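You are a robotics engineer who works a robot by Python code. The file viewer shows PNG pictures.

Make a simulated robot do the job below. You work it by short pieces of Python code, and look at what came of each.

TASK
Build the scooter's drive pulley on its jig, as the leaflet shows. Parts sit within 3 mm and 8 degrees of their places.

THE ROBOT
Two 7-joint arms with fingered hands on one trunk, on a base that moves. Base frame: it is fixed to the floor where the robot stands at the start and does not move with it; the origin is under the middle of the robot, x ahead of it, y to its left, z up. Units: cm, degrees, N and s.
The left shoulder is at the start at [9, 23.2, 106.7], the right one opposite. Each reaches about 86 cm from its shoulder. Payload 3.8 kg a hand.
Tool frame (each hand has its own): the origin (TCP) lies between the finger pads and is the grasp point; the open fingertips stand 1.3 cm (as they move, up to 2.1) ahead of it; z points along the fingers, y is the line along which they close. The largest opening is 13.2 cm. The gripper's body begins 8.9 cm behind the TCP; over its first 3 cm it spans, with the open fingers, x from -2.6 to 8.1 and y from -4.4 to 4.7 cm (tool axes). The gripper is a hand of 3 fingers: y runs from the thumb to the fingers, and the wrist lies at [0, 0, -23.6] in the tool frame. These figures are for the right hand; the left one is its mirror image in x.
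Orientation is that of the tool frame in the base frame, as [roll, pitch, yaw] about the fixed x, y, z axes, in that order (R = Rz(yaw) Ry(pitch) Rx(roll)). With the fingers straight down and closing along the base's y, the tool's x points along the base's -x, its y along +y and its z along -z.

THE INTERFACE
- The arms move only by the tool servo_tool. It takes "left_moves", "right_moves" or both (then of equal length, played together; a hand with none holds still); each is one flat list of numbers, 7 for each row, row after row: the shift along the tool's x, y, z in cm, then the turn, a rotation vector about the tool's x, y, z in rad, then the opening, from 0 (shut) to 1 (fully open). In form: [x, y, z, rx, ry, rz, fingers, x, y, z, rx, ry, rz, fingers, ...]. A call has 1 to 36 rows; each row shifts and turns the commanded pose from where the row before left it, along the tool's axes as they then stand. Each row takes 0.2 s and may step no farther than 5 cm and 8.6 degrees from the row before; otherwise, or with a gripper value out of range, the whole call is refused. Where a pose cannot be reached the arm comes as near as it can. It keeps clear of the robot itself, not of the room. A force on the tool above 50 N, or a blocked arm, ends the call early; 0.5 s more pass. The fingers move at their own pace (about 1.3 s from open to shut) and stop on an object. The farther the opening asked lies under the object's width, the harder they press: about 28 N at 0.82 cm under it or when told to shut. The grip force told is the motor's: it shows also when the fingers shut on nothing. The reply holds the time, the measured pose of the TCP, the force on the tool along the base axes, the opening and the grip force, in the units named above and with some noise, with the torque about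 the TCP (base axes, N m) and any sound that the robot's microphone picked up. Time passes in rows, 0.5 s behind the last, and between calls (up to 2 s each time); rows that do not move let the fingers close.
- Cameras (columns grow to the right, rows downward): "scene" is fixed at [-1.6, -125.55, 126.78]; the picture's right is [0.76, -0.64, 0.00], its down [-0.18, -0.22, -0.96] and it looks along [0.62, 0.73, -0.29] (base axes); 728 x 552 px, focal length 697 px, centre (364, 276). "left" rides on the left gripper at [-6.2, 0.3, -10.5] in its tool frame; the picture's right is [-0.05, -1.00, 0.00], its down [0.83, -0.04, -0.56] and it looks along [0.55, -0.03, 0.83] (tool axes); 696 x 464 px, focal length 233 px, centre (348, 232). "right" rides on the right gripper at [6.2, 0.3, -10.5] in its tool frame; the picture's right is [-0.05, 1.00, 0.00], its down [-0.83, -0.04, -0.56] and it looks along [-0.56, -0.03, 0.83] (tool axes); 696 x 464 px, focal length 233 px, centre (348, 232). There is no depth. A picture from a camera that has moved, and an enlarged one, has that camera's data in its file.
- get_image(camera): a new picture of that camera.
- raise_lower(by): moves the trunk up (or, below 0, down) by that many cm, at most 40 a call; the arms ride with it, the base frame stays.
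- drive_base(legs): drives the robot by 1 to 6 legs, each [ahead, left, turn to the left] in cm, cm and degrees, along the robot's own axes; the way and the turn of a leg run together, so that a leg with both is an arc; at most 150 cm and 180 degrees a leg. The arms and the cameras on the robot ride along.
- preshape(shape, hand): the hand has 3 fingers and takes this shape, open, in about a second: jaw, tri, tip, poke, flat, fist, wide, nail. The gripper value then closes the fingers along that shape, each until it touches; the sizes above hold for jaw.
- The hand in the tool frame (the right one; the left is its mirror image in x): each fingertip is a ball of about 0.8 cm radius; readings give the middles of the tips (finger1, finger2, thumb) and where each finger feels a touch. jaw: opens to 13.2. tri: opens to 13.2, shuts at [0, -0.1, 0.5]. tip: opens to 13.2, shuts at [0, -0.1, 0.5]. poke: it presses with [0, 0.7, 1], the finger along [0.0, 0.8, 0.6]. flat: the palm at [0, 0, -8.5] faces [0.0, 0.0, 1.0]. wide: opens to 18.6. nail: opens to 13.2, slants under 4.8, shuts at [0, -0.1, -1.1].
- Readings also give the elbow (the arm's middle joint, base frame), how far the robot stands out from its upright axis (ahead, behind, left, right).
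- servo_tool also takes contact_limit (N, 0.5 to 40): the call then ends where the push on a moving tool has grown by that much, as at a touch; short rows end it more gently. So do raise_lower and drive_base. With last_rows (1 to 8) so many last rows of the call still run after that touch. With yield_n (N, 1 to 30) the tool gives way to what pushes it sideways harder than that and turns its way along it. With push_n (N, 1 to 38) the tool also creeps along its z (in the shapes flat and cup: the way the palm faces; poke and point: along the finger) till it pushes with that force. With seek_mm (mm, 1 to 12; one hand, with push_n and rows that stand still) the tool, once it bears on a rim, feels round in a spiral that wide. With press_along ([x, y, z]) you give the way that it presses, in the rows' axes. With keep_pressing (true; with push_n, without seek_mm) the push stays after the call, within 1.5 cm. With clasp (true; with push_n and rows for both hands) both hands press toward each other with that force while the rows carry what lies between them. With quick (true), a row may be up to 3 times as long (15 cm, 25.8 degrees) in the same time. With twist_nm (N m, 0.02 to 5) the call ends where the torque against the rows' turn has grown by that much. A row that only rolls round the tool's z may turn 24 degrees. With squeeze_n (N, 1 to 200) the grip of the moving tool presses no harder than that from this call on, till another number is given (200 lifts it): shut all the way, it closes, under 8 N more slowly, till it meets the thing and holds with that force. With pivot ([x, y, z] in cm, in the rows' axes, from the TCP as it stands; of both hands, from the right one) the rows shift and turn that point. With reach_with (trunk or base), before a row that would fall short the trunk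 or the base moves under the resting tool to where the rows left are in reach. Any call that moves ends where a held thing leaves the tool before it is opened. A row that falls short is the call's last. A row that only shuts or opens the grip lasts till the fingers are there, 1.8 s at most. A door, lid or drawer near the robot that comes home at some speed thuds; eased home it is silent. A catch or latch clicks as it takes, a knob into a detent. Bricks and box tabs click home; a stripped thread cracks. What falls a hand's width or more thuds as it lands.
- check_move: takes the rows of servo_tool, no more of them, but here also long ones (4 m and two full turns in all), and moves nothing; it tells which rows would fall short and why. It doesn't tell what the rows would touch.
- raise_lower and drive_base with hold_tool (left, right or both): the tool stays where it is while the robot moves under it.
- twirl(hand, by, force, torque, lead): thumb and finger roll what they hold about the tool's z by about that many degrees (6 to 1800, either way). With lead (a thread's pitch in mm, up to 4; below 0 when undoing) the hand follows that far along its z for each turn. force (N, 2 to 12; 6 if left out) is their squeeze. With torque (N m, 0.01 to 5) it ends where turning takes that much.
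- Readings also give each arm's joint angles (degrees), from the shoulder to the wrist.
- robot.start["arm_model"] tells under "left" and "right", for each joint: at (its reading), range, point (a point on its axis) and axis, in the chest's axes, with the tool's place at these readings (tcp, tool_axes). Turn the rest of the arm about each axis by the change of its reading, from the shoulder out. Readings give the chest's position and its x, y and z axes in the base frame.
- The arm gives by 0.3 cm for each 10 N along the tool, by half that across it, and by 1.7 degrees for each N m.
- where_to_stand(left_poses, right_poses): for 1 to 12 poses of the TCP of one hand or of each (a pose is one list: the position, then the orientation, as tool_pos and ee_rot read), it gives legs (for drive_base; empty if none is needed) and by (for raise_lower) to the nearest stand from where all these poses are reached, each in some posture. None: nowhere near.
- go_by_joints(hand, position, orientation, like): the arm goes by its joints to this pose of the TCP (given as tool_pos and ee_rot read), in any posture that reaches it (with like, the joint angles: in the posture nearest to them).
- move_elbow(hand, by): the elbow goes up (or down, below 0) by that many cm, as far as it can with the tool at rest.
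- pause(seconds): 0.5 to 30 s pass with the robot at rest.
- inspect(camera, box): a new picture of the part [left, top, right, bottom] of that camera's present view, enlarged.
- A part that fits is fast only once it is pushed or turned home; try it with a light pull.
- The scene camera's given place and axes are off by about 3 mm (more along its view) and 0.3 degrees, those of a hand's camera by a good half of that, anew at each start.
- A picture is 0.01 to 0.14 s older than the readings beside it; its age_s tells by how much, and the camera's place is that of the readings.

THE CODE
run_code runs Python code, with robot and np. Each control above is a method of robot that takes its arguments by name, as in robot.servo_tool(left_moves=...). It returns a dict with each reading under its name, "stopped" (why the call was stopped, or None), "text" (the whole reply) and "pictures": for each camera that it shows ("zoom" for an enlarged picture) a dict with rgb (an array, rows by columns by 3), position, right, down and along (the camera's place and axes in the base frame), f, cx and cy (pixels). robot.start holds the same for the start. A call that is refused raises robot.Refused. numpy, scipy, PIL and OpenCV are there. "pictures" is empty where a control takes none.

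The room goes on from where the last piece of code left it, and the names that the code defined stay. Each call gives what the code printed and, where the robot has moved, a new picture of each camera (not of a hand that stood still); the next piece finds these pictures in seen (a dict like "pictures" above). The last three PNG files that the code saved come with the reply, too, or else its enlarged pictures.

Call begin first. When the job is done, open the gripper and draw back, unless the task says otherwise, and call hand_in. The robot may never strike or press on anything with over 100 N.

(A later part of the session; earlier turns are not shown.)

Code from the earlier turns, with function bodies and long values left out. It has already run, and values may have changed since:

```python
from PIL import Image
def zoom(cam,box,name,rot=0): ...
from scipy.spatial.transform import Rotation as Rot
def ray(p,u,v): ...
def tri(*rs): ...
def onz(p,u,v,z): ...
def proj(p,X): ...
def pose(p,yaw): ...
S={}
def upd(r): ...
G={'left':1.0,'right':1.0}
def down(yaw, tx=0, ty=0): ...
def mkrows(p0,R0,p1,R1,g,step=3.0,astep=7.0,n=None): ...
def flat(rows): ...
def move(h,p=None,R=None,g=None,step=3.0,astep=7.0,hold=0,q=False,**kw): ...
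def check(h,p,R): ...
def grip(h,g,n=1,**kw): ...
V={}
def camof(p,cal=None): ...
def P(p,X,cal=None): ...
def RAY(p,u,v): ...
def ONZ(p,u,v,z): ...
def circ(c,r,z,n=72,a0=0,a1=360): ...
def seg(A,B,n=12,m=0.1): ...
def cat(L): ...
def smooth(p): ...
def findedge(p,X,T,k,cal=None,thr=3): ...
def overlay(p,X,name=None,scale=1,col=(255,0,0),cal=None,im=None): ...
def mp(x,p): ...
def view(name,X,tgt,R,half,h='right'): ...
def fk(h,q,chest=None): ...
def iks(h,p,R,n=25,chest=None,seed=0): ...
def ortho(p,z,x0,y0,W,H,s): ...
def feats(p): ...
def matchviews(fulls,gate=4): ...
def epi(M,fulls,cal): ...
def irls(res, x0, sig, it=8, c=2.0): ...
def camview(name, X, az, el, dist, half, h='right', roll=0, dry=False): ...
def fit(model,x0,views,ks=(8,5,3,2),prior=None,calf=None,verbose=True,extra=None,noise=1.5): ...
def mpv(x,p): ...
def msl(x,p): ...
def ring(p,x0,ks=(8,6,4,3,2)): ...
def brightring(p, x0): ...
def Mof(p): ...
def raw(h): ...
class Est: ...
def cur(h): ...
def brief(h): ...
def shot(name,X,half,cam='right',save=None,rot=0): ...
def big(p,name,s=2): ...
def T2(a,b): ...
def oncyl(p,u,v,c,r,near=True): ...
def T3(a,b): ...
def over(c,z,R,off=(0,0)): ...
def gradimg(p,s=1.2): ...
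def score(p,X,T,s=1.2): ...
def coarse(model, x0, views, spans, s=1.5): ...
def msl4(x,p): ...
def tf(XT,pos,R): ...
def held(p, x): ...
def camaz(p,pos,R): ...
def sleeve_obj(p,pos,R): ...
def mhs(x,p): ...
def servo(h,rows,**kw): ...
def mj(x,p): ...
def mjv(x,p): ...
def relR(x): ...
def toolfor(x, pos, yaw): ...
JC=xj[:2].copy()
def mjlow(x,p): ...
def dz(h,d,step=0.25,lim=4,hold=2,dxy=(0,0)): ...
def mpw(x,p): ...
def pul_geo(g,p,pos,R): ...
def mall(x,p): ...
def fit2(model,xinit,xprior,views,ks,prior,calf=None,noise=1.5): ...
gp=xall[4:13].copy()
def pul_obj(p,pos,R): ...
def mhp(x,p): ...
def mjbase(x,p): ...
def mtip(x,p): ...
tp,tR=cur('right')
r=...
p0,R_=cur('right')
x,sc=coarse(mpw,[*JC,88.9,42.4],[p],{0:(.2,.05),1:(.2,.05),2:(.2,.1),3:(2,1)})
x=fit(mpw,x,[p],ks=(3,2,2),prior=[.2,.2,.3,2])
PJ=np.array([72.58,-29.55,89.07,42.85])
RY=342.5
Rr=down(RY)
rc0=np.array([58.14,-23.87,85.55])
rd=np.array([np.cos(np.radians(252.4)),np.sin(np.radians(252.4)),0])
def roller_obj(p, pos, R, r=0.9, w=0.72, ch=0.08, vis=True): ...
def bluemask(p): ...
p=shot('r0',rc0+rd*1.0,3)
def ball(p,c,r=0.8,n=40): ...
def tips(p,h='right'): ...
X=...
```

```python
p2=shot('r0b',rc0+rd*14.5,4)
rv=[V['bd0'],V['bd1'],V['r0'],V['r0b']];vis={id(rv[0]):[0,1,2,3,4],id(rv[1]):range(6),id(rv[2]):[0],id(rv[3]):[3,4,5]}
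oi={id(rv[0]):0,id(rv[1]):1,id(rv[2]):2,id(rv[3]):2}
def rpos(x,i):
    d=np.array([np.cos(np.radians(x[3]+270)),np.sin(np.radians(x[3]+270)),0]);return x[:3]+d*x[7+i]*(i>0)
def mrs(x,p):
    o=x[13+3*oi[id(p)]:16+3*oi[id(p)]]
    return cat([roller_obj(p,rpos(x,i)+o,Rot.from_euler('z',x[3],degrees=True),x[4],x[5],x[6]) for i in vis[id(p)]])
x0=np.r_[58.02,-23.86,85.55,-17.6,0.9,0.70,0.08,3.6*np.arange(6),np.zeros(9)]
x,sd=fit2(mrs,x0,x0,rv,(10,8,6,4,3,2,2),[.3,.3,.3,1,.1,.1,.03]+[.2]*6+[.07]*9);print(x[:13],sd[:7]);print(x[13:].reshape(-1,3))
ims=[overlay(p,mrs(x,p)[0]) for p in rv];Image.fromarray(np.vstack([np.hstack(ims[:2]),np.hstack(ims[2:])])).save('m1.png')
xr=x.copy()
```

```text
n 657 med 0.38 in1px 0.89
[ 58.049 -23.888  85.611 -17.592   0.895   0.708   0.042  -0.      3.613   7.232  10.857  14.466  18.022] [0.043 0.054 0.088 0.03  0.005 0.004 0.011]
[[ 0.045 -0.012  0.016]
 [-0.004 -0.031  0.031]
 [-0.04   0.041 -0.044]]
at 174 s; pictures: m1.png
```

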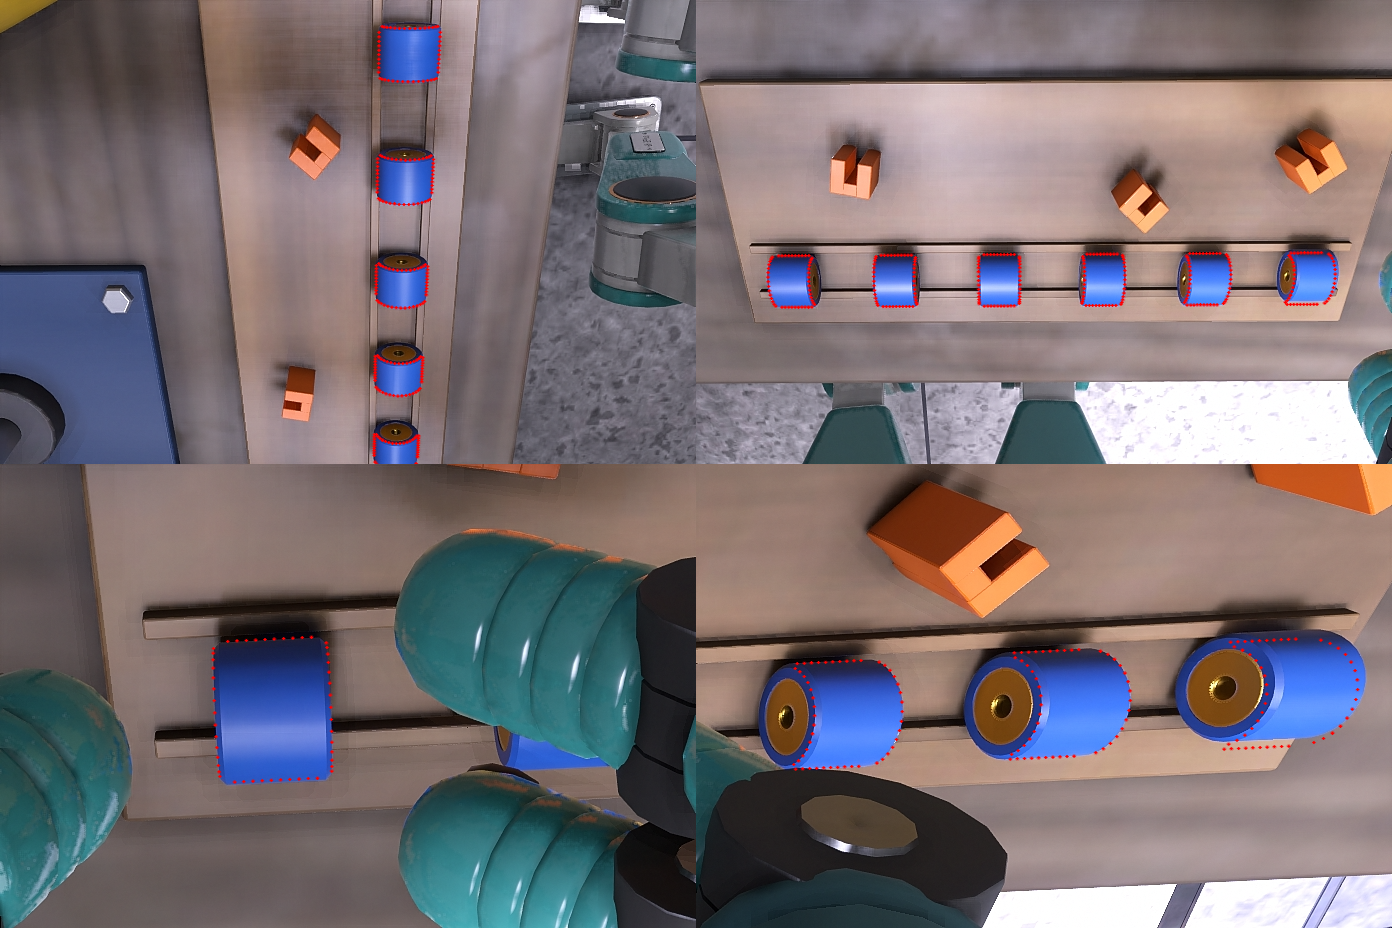

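```python
RZ=85.6
def roller_obj(p,pos,R,r=0.895,w=0.71,ch=0.06):
    o=R.inv().apply(camof(p)[0]-pos);a=np.arctan2(o[2],o[0]);d=np.hypot(o[0],o[2]);b=np.arccos(r/d);L=[]
    for s in(1,-1):
        q=r*np.array([np.cos(a+s*b),0,np.sin(a+s*b)]);L.append(seg(q+[0,-w+ch,0],q+[0,w-ch,0],12))
    for s in(1,-1):
        t=a+np.radians(np.linspace(-70,70,15));rr,yy=r-ch,s*w
        L.append((np.c_[rr*np.cos(t),np.full(15,yy),rr*np.sin(t)],np.c_[-np.sin(t),0*t,np.cos(t)]))
    return tf(cat(L),pos,R)
def asblue(p):
    q={k:v for k,v in p.items() if isinstance(k,str) and k!='sm'}
    im=p['rgb'].astype(float)+4;b=(im[...,2]-im[...,1])/(im[...,2]+im[...,1])
    q['rgb']=np.repeat(np.clip((b-0.04)/0.12,0,1)[...,None]*120,3,2)*0.8+p['rgb']*0.5
    return q
def mrw(x,p): return roller_obj(p,x[:3],Rot.from_euler('z',x[3],degrees=True))
def findroller(c,name='t',yaw=-17.6):
    p=shot(name,c,2);q=asblue(p)
    x,sc=coarse(mrw,[*c,yaw],[q],{0:(.5,.04),1:(.5,.04)},s=2);x=fit(mrw,x,[q],ks=(6,4,3),prior=[.2,.2,.02,2],verbose=False)
    return x,sc,p
def mhr(x,p): return roller_obj(p,*held(p,x))
def heldroller(x0=(0,0.03,0.97,0,0,0)):
    tp,tR=cur('right');p=shot('hr',tp+tR.apply([0,0,0.9]),1.6);q=asblue(p)
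    x,sc=coarse(mhr,x0,[q],{0:(.3,.04),1:(.3,.04)},s=2);x=fit(mhr,x,[q],ks=(8,5,4,3),prior=[.15,.2,.15,5,0.001,5],verbose=False)
    return x,sc,p
def pick_roller(i,h=0.5,sq=4):
    c=rpos(xr,i).copy();c[2]=RZ
    move('right',over(c,88.4,Rr,(0,0.03)),Rr,g=0.16,step=2,hold=3,q=True)
    x,sc,p=findroller(c);print('seen',x,round(sc,2))
    if sc<3.5: return None,p
    r=move('right',over(x,RZ+h+0.47,Rr,(0,0.03)),Rr,step=0.4,hold=2,contact_limit=3,q=True)
    if r['stopped']: print(brief('right'));return None,shot('t',c,2)
    x,sc,p=findroller(x[:3]);tp,tR=cur('right');loc=tR.inv().apply(x[:3]-tp);print('in tool',loc,round(x[3],1),round(sc,2))
    if sc<3 or abs(loc[0])>0.3 or abs(loc[1])>0.3: return None,p
    if abs(loc[0])>0.06 or abs(loc[1]-0.03)>0.08: move('right',tp+tR.apply([loc[0],loc[1]-0.03,0]),Rr,hold=1,q=True)
    r=grip('right',0.0,4,squeeze_n=sq);print(brief('right'),r['right_fingertips'],r.get('right_touch'))
    tp,tR=cur('right');move('right',tp+[0,0,2.4],Rr,step=0.6,hold=2)
    x,sc,p=heldroller();print('held',x,round(sc,2))
    return x,p
hr,p=pick_roller(0)
overlay(p,mhr(hr,p)[0] if hr is not None else np.zeros((1,3)),'m1.png',scale=2)
s=shot('sc',cur('right')[0],3,cam='scene',save='m2.png')
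```

```text
seen [ 57.933 -23.837  85.62  -17.998] 4.41
in tool [-0.109 -0.135  0.929] -17.8 3.96
right: p=[57.91, -23.75, 86.59] r=[180.0, -0.0, -17.5] F=[0.04, -0.25, 0.43] M=[-0.01, -0.01, -0.01] w=0.73 gf=4.5 stop=None [[1.19, 1.28, 0.63], [-1.22, 1.08, 0.65], [-0.01, -1.34, 0.4]] [[0.88, 0.71, 0.73], [-0.67, 0.63, 0.59], [-0.04, -0.66, 0.46]]
right: p=[57.92, -23.75, 88.98] r=[180.0, 0.0, -17.5] F=[-0.13, 0.15, -0.57] M=[0.02, 0.04, -0.01] w=0.67 gf=4.0 stop=None
held [ 0.126 -0.03   0.877  2.37  -0.    -4.121] 2.6
at 181 s; pictures: scene, right, m1.png, m2.png
```

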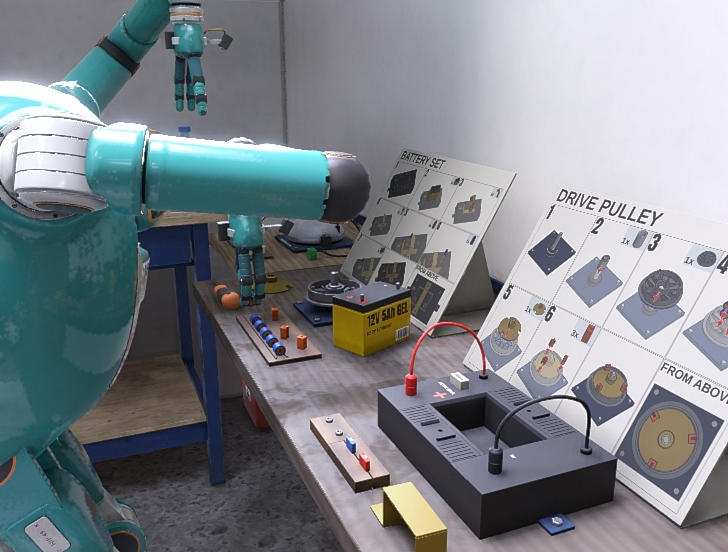

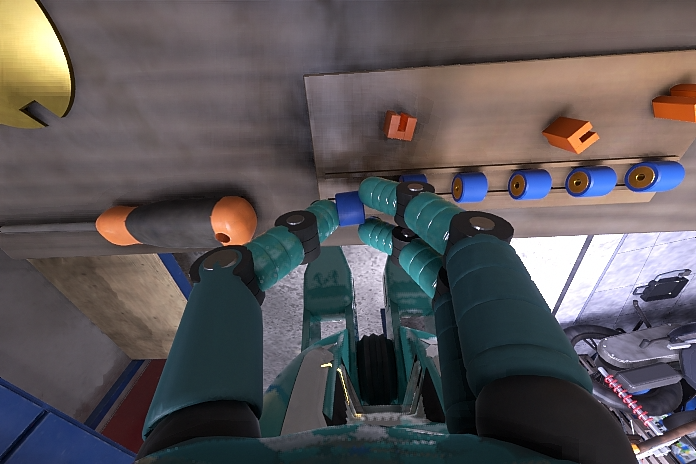

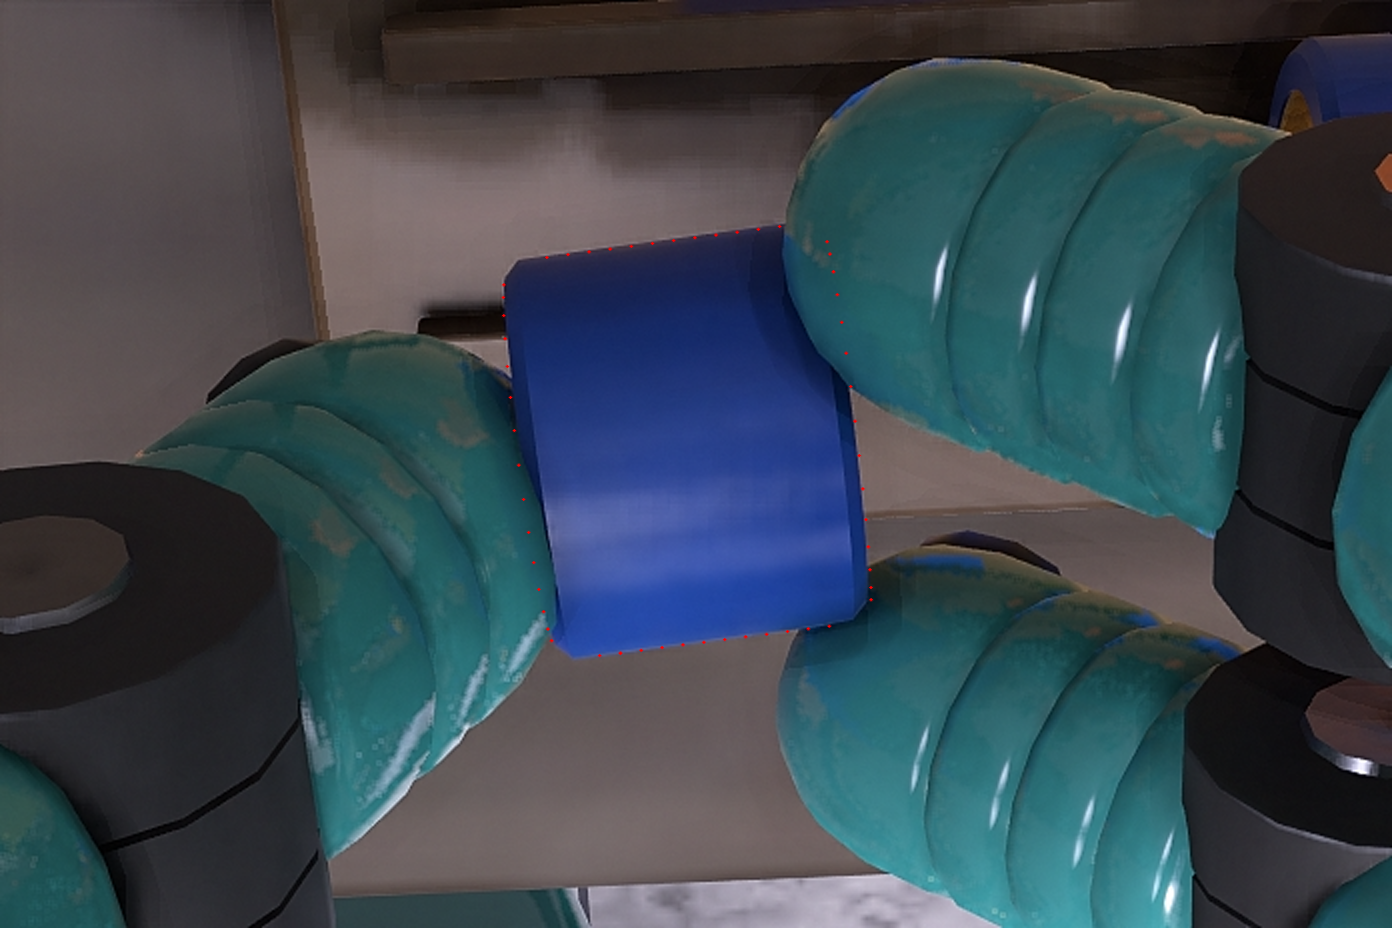

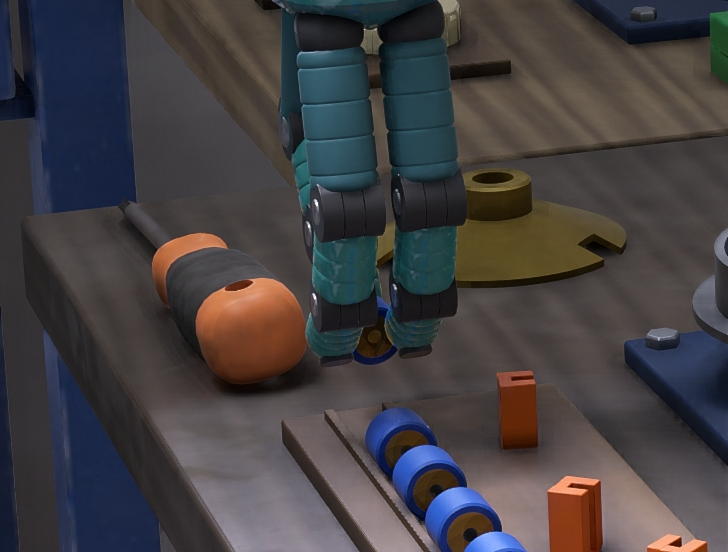

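```python
def pul_obj(p,pos,R):
    g=gp;z=[0,0];L=[circ(z,g[2],0,40),circ(z,g[3],g[5],90),circ(z,g[4],g[5],90)]
    for k in range(3):
        Rk=Rot.from_euler('z',120*k,degrees=True)
        for A_,B_ in[([g[6],-g[7],g[8]],[g[6],g[7],g[8]]),([g[6],g[7],g[8]],[4.2,g[7],g[8]]),([g[6],-g[7],g[8]],[4.2,-g[7],g[8]])]: L.append(seg(Rk.apply(A_),Rk.apply(B_),8))
    for k in range(6):
        Rk=Rot.from_euler('z',30+60*k,degrees=True)
        for s_ in RIB: L.append(seg(Rk.apply([2.2,s_,-1.1]),Rk.apply([4.1,s_,-1.1]),6))
    return tf(cat(L),pos,R)
RIB=()
def ribs(x):
    L=[]
    for k in range(6):
        Rk=Rot.from_euler('z',x[3]+30+60*k,degrees=True)
        for s_ in(.9,-.9): L.append(tf(seg([1.9,s_,-1.0],[4.4,s_,-1.0],14),x[:3],Rk))
    return cat(L)[0]
def findpul(name='t',half=6,z=0.1):
    p=shot(name,PJ[:3]+[0,0,-0.3],half)
    x,sc=coarse(mpw,PJ,[p],{0:(.3,.05),1:(.3,.05),2:(.15,.075)});x,sc=coarse(mpw,x,[p],{3:(6,.5)});x=fit(mpw,x,[p],ks=(4,3,2,2),prior=[.2,.2,z,2],verbose=True)
    return x,p
def toolfor_full(x,pos,yaw):
    R=Rot.from_euler('z',yaw,degrees=True)*relR(x).inv();return np.array(pos)-R.apply(x[:3]),R
def chan(k,pj,rho):
    th=pj[3]-30+60*k;return pj[:3]+rho*np.array([np.cos(np.radians(th)),np.sin(np.radians(th)),0]),th-(180 if k%2 else 0)
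def goyaw(p,R,yaw,step=2.5,**kw):
    # travel while the hand turns the right way round (yaw counted from 150 to 510)
    p0,R0_=cur('right');y0=R0_.as_euler('xyz',degrees=True)[2];y0=(y0-150)%360+150;y1=(yaw-150)%360+150
    if abs(y1-y0)>120:
        move('right',(p0+p)/2,down((y0+y1)/2),step=step,q=True)
    return move('right',p,R,step=step,**kw)
def hover_roller(k,hr,dzz=1.7,rho=2.68):
    tp,tR=cur('right');move('right',[tp[0],tp[1],95],tR,step=1.5,q=True)
    c,yaw=chan(k,PJ,rho);t,R=toolfor_full(hr,c+[0,0,dzz],yaw)
    goyaw(np.r_[t[:2],95],R,yaw,hold=1,q=True);move('right',t,R,step=1,hold=3,q=True)
def measure_roller(k,hr,rho=2.68):
    hr,sc,q=heldroller(hr);pj,p=findpul()
    pos,Ro=held(p,hr);c,yaw=chan(k,pj,rho);Rc=Rot.from_euler('z',yaw,degrees=True)
    e=Rc.inv().apply(pos-c);ax=(Rc.inv()*Ro).apply([0,1,0])
    print('held',hr,'| pulley',pj,'\n roller in channel frame',e,'yaw',round(np.degrees(np.arctan2(-ax[0],ax[1])),1),'tilt',round(np.degrees(np.arcsin(ax[2])),1),S['right_joint angles'])
    im=overlay(p,np.vstack([mpw(pj,p)[0],ribs(pj),mhr(hr,p)[0]]));im2=overlay(q,np.vstack([ribs(pj),mhr(hr,q)[0]]))
    Image.fromarray(np.hstack([im,im2])).save('m1.png')
    return hr,pj,e
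hover_roller(0,hr)
hr,pj,e=measure_roller(0,hr)
s=shot('sc',cur('right')[0],4,cam='scene',save='m2.png')
```

```text
n 186 med 0.25 in1px 0.9
held [ 0.216 -0.007  0.756  0.301  0.    -5.579] | pulley [ 72.556 -29.535  89.107  42.903] 
 roller in channel frame [ 0.05  -0.019  1.786] yaw 1.4 tilt -2.2 [99.2, 28.2, -70.8, 79.3, -95.3, 92.9, -42.6]
at 186 s; pictures: scene, right, m1.png, m2.png
```

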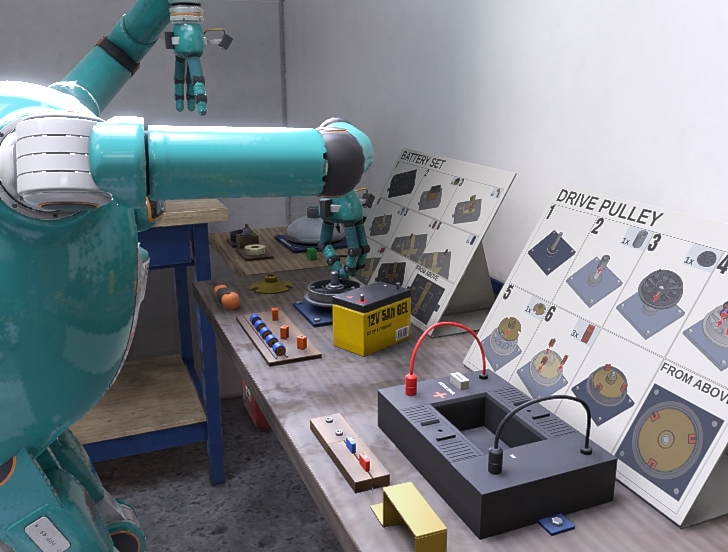

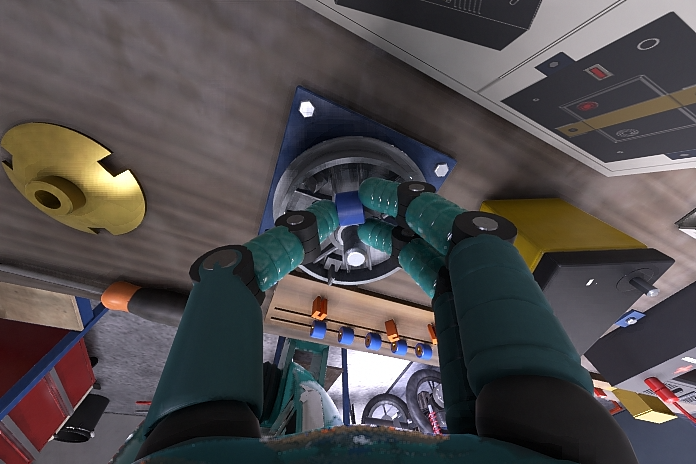

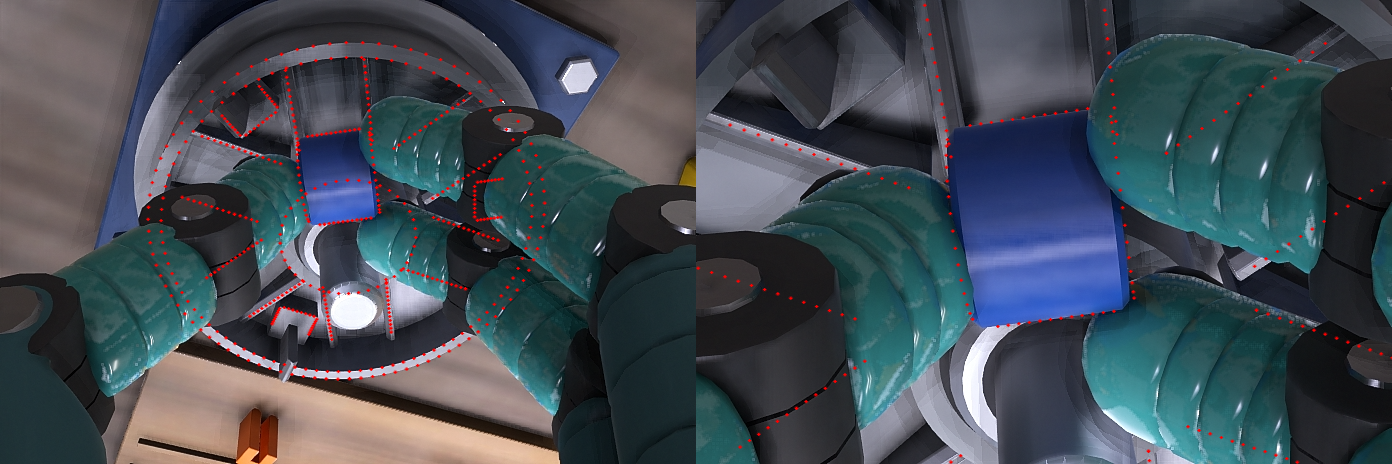

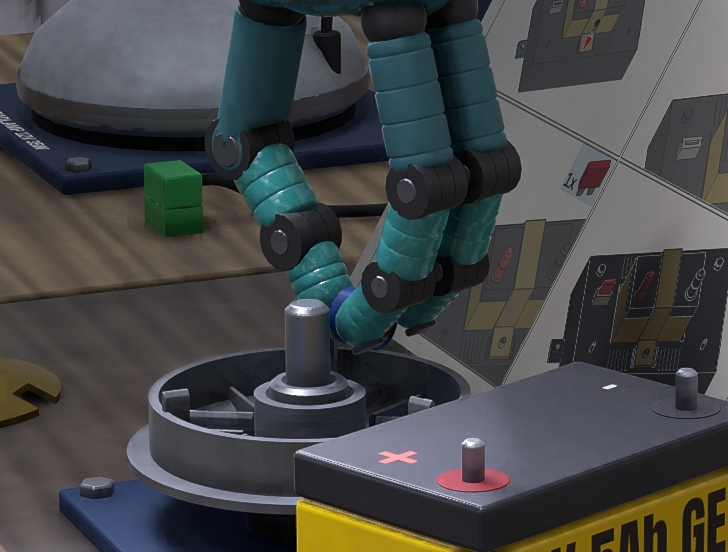

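```python
hr=np.array([0.18,-0.015,0.81,1.2,0,-5.0])
def set_roller(k,hr,pj,dzz,rho=2.68,**kw):
    c,yaw=chan(k,pj,rho);t,R=toolfor_full(hr,c+[0,0,dzz],yaw);return move('right',t,R,step=0.25,astep=1,hold=3,**kw)
r=set_roller(0,hr,pj,0.8,contact_limit=1.5)
for dzz in(0.7,0.6,0.5,0.4,0.3):
    if r['stopped'] or r['right_mean force'][2]>0.5:break
    r=set_roller(0,hr,pj,dzz)
print(r['right_fingertips'],r.get('right_touch'))
hr2,pj,e=measure_roller(0,hr)
s=shot('sc',cur('right')[0],4,cam='scene',save='m2.png')
```

```text
right: p=[75.02, -28.95, 90.71] r=[178.8, 0.0, 7.9] F=[-0.01, 0.07, -0.05] M=[0.01, -0.01, -0.01] w=0.66 gf=2.7 stop=None
right: p=[75.01, -28.93, 90.61] r=[178.8, 0.0, 7.9] F=[-0.08, -0.1, 0.28] M=[0.03, 0.02, -0.01] w=0.65 gf=3.1 stop=None
right: p=[75.01, -28.99, 90.51] r=[178.8, 0.0, 7.9] F=[0.37, -0.14, -0.09] M=[-0.03, -0.02, -0.01] w=0.63 gf=2.9 stop=None
right: p=[74.99, -28.97, 90.44] r=[178.8, 0.0, 7.9] F=[0.3, -0.01, 0.41] M=[-0.02, 0.01, -0.01] w=0.63 gf=3.4 stop=None
right: p=[74.99, -28.97, 90.35] r=[178.8, 0.0, 7.9] F=[0.48, -0.71, 2.79] M=[-0.05, 0.02, -0.01] w=0.68 gf=3.5 stop=None
[[1.23, 1.26, 0.69], [-1.17, 1.06, 0.46], [0.0, -1.44, 0.38]] [[1.01, 0.6, 0.63], [-1.0, 0.76, 1.27], [0.05, -0.75, 0.48]]
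n 177 med 0.25 in1px 0.88
held [ 0.216  0.004  0.829  3.313 -0.    -6.321] | pulley [ 72.465 -29.462  88.947  42.788] 
 roller in channel frame [ 0.11  -0.145  0.575] yaw 1.5 tilt 2.1 [97.7, 28.3, -70.8, 78.7, -95.4, 91.5, -43.3]
at 191 s; pictures: scene, right, m1.png, m2.png
```

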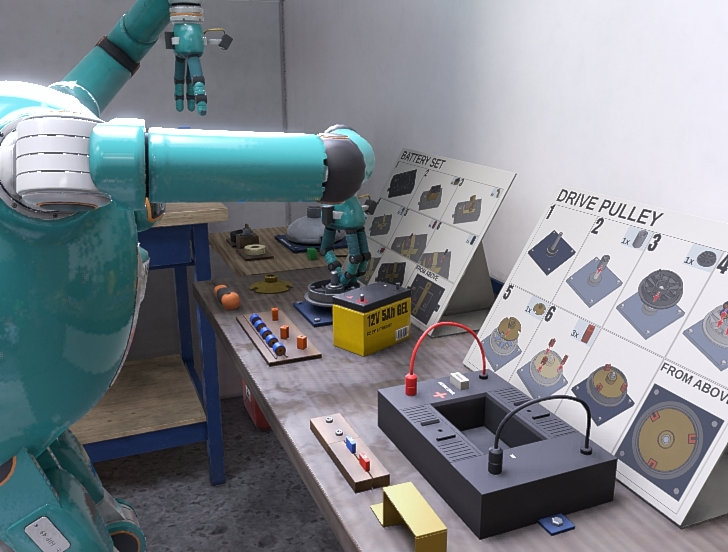

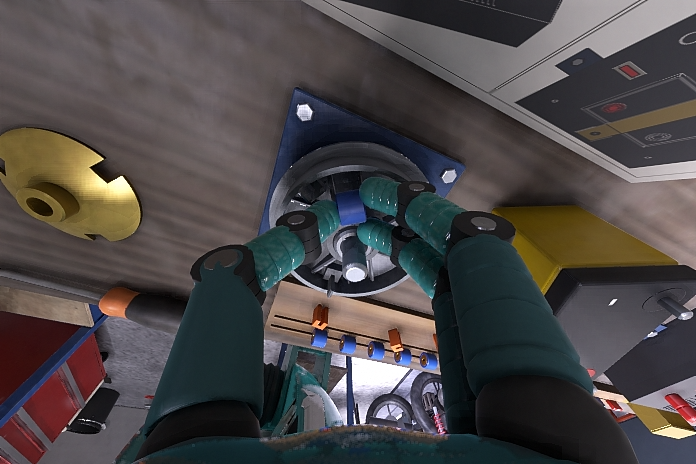

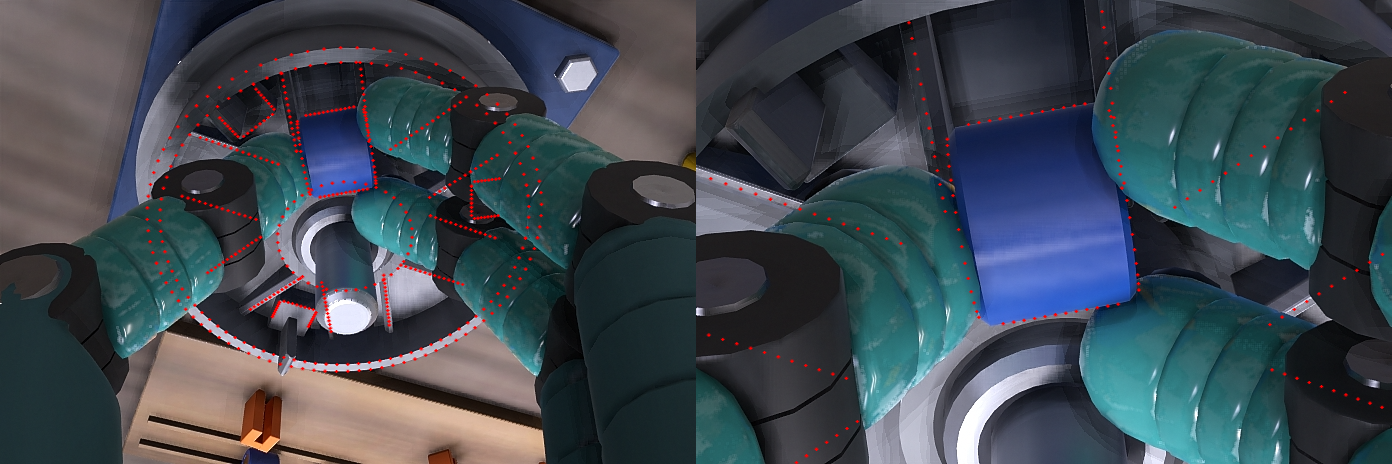

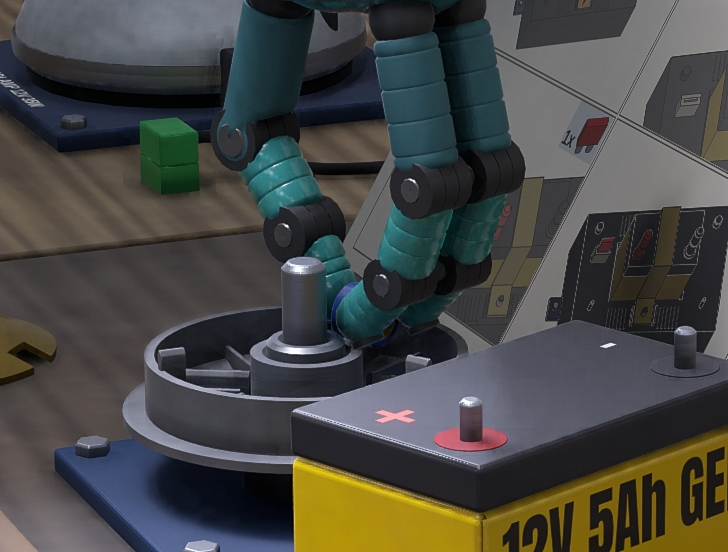

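```python
def nudge(k,pj,e,dzz=0.0):
    c,yaw=chan(k,pj,2.68);d=Rot.from_euler('z',yaw,degrees=True).apply([-e[0],-e[1],0])+[0,0,dzz]
    tp,tR=cur('right');return move('right',tp+d,tR,hold=3)
nudge(0,pj,e*[0.5,1,1],0.08)
for i in range(3):
    hr2,pj,e=measure_roller(0,hr)
    if abs(e[1])<0.04:break
    nudge(0,pj,e*[0,0.8,1])
print(brief('right'),S['right_fingertips'],S['last'].get('right_touch'))
```

```text
right: p=[74.92, -28.86, 90.44] r=[178.8, 0.1, 7.9] F=[0.97, -1.32, 1.0] M=[-0.03, 0.0, 0.06] w=0.69 gf=3.7 stop=None
n 177 med 0.25 in1px 0.9
held [  0.268   0.045   0.816  -0.936   0.    -12.927] | pulley [ 72.437 -29.464  89.044  42.996] 
 roller in channel frame [ 0.132 -0.066  0.581] yaw 7.9 tilt -2.1 [97.8, 28.2, -70.8, 78.9, -95.4, 91.5, -42.9]
right: p=[74.91, -28.82, 90.44] r=[178.8, 0.1, 8.0] F=[0.9, -1.35, 0.94] M=[-0.01, 0.02, 0.04] w=0.69 gf=3.9 stop=None
n 179 med 0.25 in1px 0.93
held [  0.284   0.053   0.788  -1.668   0.    -13.461] | pulley [ 72.425 -29.415  89.04   42.961] 
 roller in channel frame [ 0.148 -0.071  0.613] yaw 8.5 tilt -2.8 [97.8, 28.2, -70.8, 78.9, -95.4, 91.5, -42.9]
right: p=[74.9, -28.75, 90.44] r=[178.8, 0.1, 8.0] F=[0.6, -2.44, 2.32] M=[-0.03, 0.03, 0.03] w=0.66 gf=3.7 stop=None
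n 190 med 0.25 in1px 0.86
held [  0.269   0.046   0.795   5.184  -0.    -10.404] | pulley [ 72.402 -29.444  89.038  43.192] 
 roller in channel frame [0.175 0.015 0.616] yaw 5.2 tilt 3.9 [97.9, 28.0, -70.8, 78.7, -95.4, 91.5, -42.9]
right: p=[74.9, -28.75, 90.45] r=[178.8, 0.1, 8.0] F=[0.6, -2.44, 2.32] M=[-0.03, 0.03, 0.03] w=0.66 gf=3.7 stop=None [[1.23, 1.26, 0.69], [-1.21, 1.12, 0.63], [0.0, -1.28, 0.42]] [[1.0, 0.57, 0.58], [-1.34, 0.94, 1.36], [0.24, -0.74, 0.47]]
at 194 s; pictures: scene, m1.png
```

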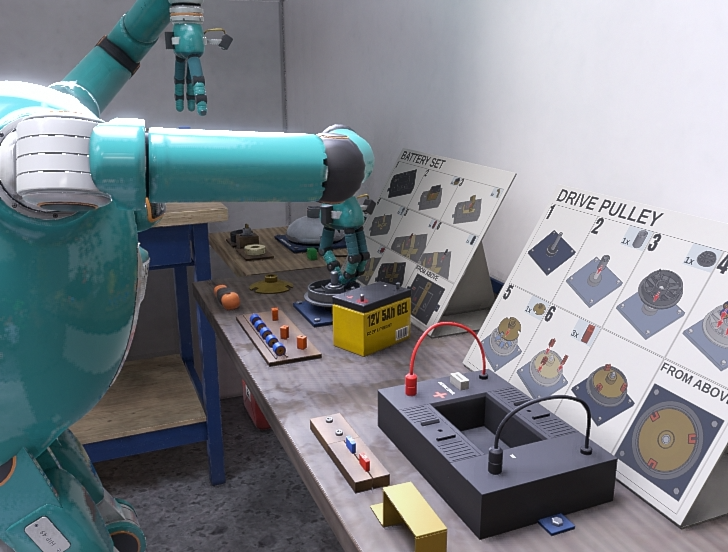

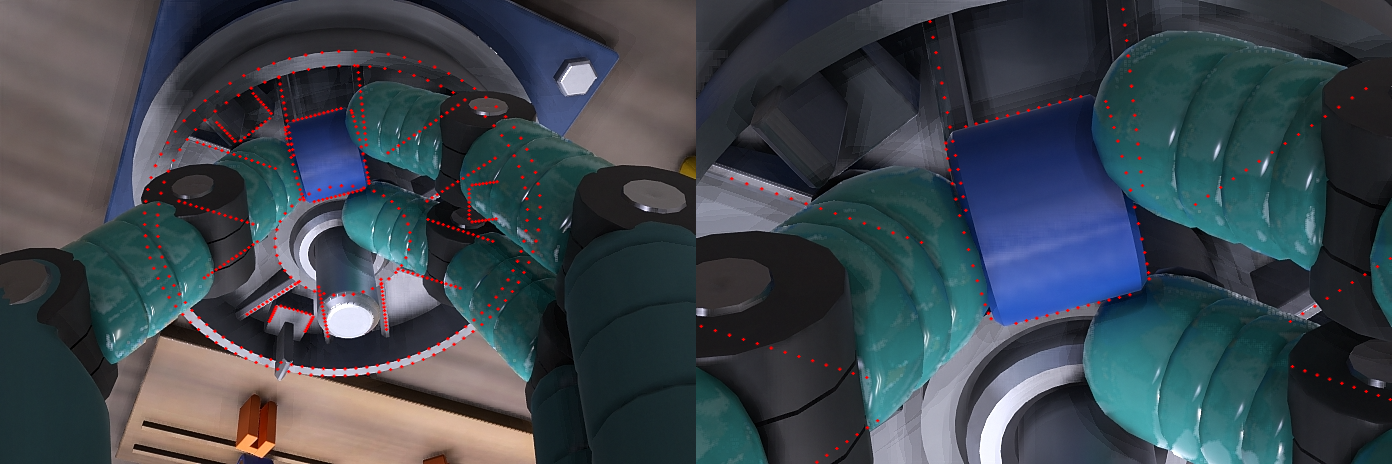

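```python
tp,tR=cur('right');move('right',tp+[0,0,0.5],tR,step=0.25,hold=3)
def heldroller(x0=(0,0.03,0.97,0,0,0),tp_=1.0):
    tp,tR=cur('right');p=shot('hr',tp+tR.apply([0,0,0.9]),1.6);q=asblue(p)
    x,sc=coarse(mhr,x0,[q],{0:(.24,.04),1:(.24,.04),5:(9,3)},s=2);x=fit(mhr,x,[q],ks=(8,5,4,3),prior=[.15,.2,.02,tp_*0.2,0.001,10],verbose=False)
    return x,sc,p
hr=np.array([0.25,0.04,0.82,1.0,0,-11])
hr,pj,e=measure_roller(0,hr);print(S['right_fingertips'],S['last'].get('right_touch'))
set_roller(0,hr,pj,0.95,rho=2.8)
hr,pj,e=measure_roller(0,hr,2.8);print(S['right_fingertips'],S['last'].get('right_touch'))
```

```text
right: p=[74.91, -28.75, 90.93] r=[178.8, 0.1, 8.0] F=[-0.01, -0.24, -0.24] M=[0.0, 0.01, 0.01] w=0.66 gf=3.8 stop=None
n 183 med 0.25 in1px 0.9
held [  0.262   0.039   0.819   1.01   -0.    -14.571] | pulley [ 72.44  -29.502  89.117  43.176] 
 roller in channel frame [0.156 0.095 0.977] yaw 9.4 tilt -0.2 [98.2, 28.1, -70.5, 78.9, -95.1, 91.8, -42.8]
[[1.23, 1.26, 0.69], [-1.2, 1.0, 0.53], [0.0, -1.28, 0.42]] [[0.98, 0.64, 0.59], [-0.53, 0.79, 0.83], [0.06, -0.51, 0.53]]
right: p=[74.91, -28.8, 90.88] r=[179.0, 0.0, -1.4] F=[1.0, -0.07, -0.56] M=[0.02, -0.03, -0.01] w=0.66 gf=3.8 stop=None
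n 166 med 0.24 in1px 0.93
held [  0.27    0.077   0.815   1.028  -0.    -14.561] | pulley [ 72.41  -29.412  89.074  42.805] 
 roller in channel frame [ 0.018 -0.125  0.992] yaw 0.4 tilt -0.0 [98.0, 28.2, -70.3, 78.8, -95.2, 92.0, -33.7]
[[1.23, 1.26, 0.69], [-1.2, 1.0, 0.53], [0.0, -1.28, 0.42]] [[1.01, 0.61, 0.59], [-1.34, 0.73, 0.59], [0.14, -0.59, 0.44]]
at 198 s; pictures: scene, right, m1.png
```

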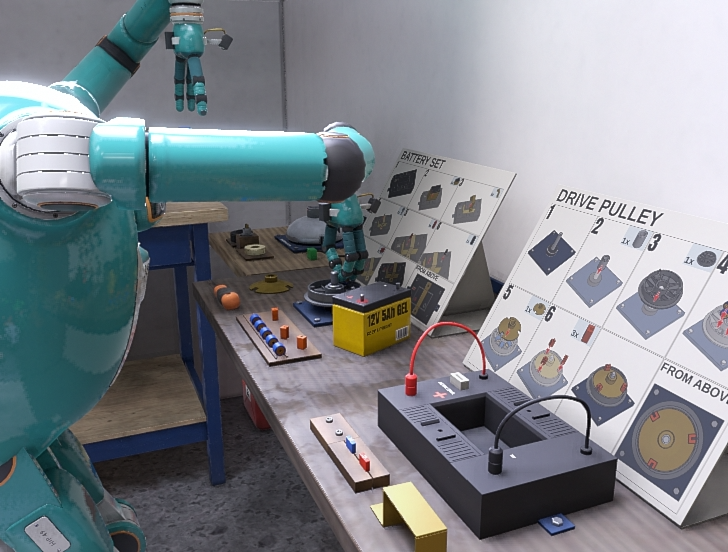

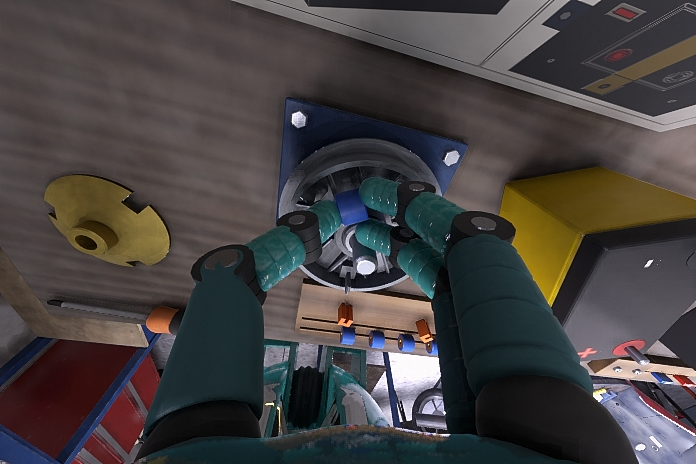

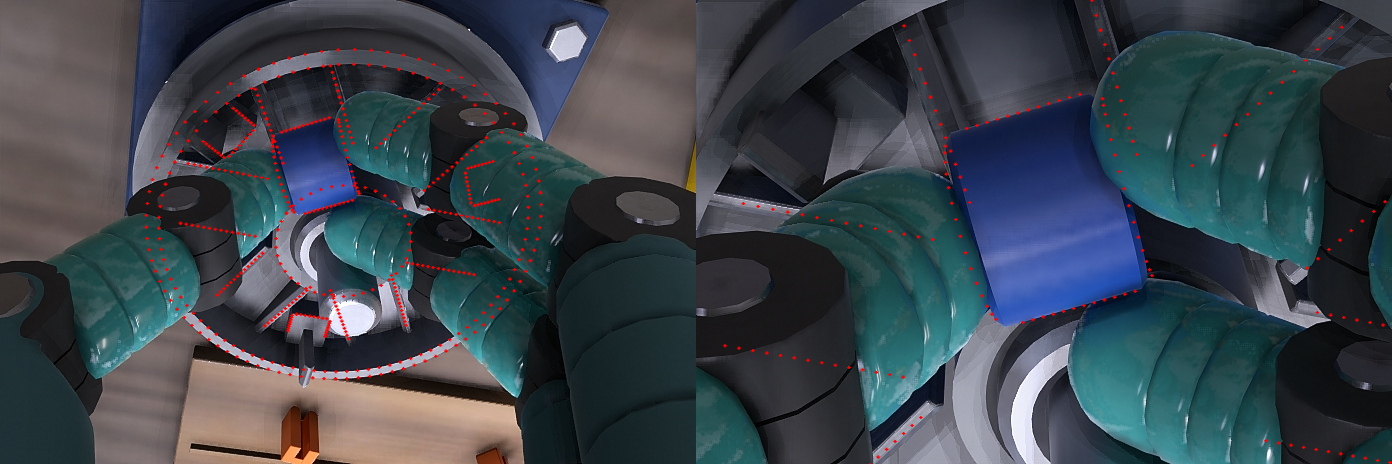

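```python
tp,tR=cur('right');move('right',tp+[0.2,0.05,3],tR,step=0.6,hold=3)
tp,tR=cur('right')
q=shot('fg',tp+[0,0,1.5],6,save='m1.png')
s=shot('sc',tp+[0,0,1.5],4,cam='scene',save='m2.png');print(S['right_fingertips'])
for t in tips(q): print(P(s,t),P(q,t))
```

```text
right: p=[75.13, -28.77, 93.88] r=[179.0, 0.0, -1.4] F=[-0.03, 0.12, 0.08] M=[0.02, -0.01, 0.0] w=0.66 gf=3.7 stop=None
[[1.23, 1.26, 0.69], [-1.2, 1.0, 0.53], [0.0, -1.28, 0.42]]
[[421.36  345.124]] [[389.732 148.381]]
[[352.89  351.572]] [[380.874 224.739]]
[[339.442 327.836]] [[302.494 195.893]]
at 200 s; pictures: scene, right, m1.png, m2.png
```

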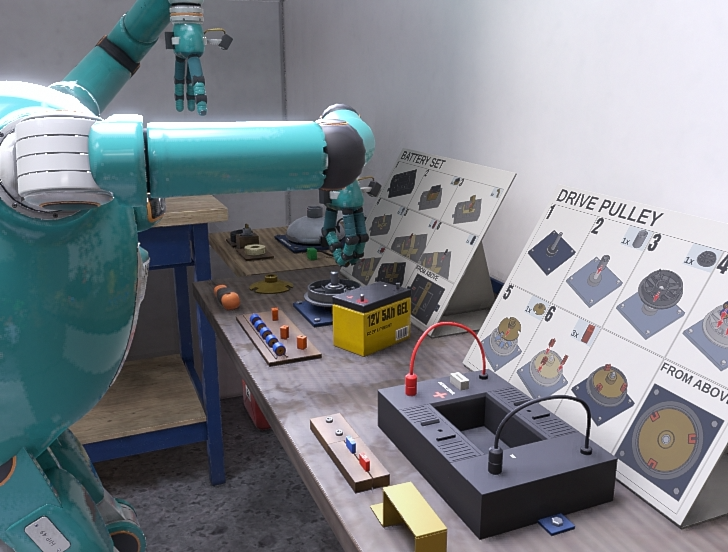

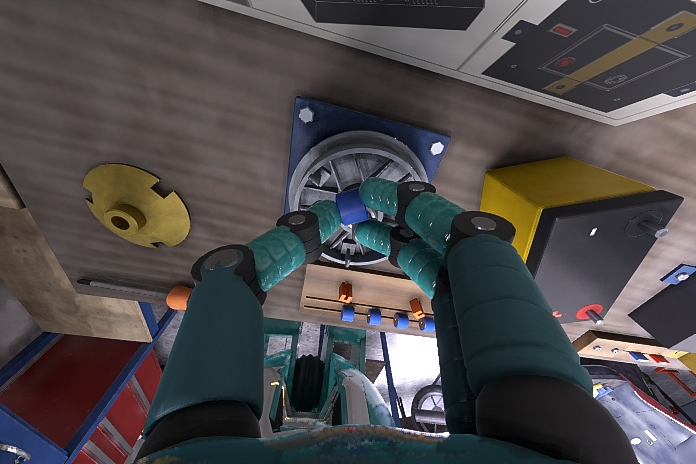

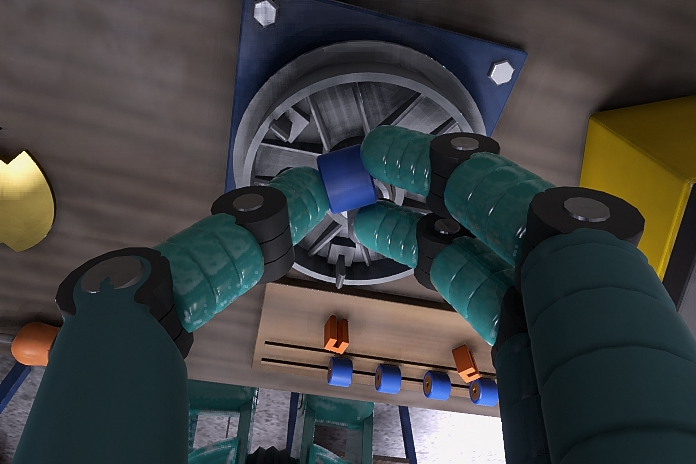

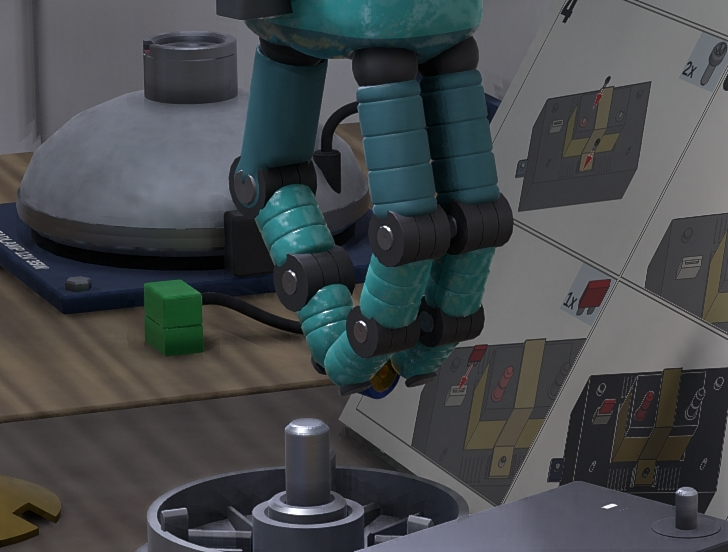

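```python
def onx(p,u,v,x):
    o,d=RAY(p,u,v);o=tR.inv().apply(o-tp);d=tR.inv().apply(d);return o+d*(x-o[0])/d[0]
for hw in(0.8,0.95,1.1):
    print(hw,'thumb',onx(q,247,202,hw),onx(q,112,273,hw+.15),'f1',onx(q,464,143,1.2+hw),onx(q,586,208,1.35+hw),'f2',onx(q,446,225,-1.2+hw))
    print('    scene thumb',onx(s,290,281,-hw),onx(s,247,188,-hw-.15),'f2',onx(s,360,330,-1.2-hw),onx(s,385,236,-1.35-hw))
print('joint radius',np.linalg.norm(onx(q,212,205,.9)-onx(q,285,200,.9))/2)
print(tri(RAY(s,307,425),(np.r_[JC,91.5],np.array([0,0,1.]))))
```

```text
0.8 thumb [ 0.8   -2.458 -1.153] [ 0.95  -4.56  -3.935] f1 [ 2.     2.848 -0.936] [ 2.15   4.069 -4.218] f2 [-0.4    2.659 -0.793]
    scene thumb [-0.8   -2.692 -0.939] [-0.95  -4.648 -3.587] f2 [-2.     2.48  -0.559] [-2.15   3.999 -3.725]
0.95 thumb [ 0.95  -2.383 -1.414] [ 1.1   -4.42  -4.122] f1 [ 2.15   2.749 -1.283] [ 2.3    3.919 -4.451] f2 [-0.25   2.601 -1.014]
    scene thumb [-0.95  -2.484 -1.   ] [-1.1   -4.436 -3.643] f2 [-2.15   2.681 -0.622] [-2.3    4.197 -3.782]
1.1 thumb [ 1.1   -2.307 -1.674] [ 1.25  -4.281 -4.308] f1 [ 2.3    2.65  -1.629] [ 2.45   3.769 -4.684] f2 [-0.1    2.543 -1.235]
    scene thumb [-1.1   -2.277 -1.062] [-1.25  -4.224 -3.699] f2 [-2.3    2.881 -0.686] [-2.45   4.395 -3.838]
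joint radius 0.8931081324620797
(array([ 72.502, -29.418,  91.234]), [0.09, 0.09])
at 200 s; pictures: none, as the robot has not moved
```

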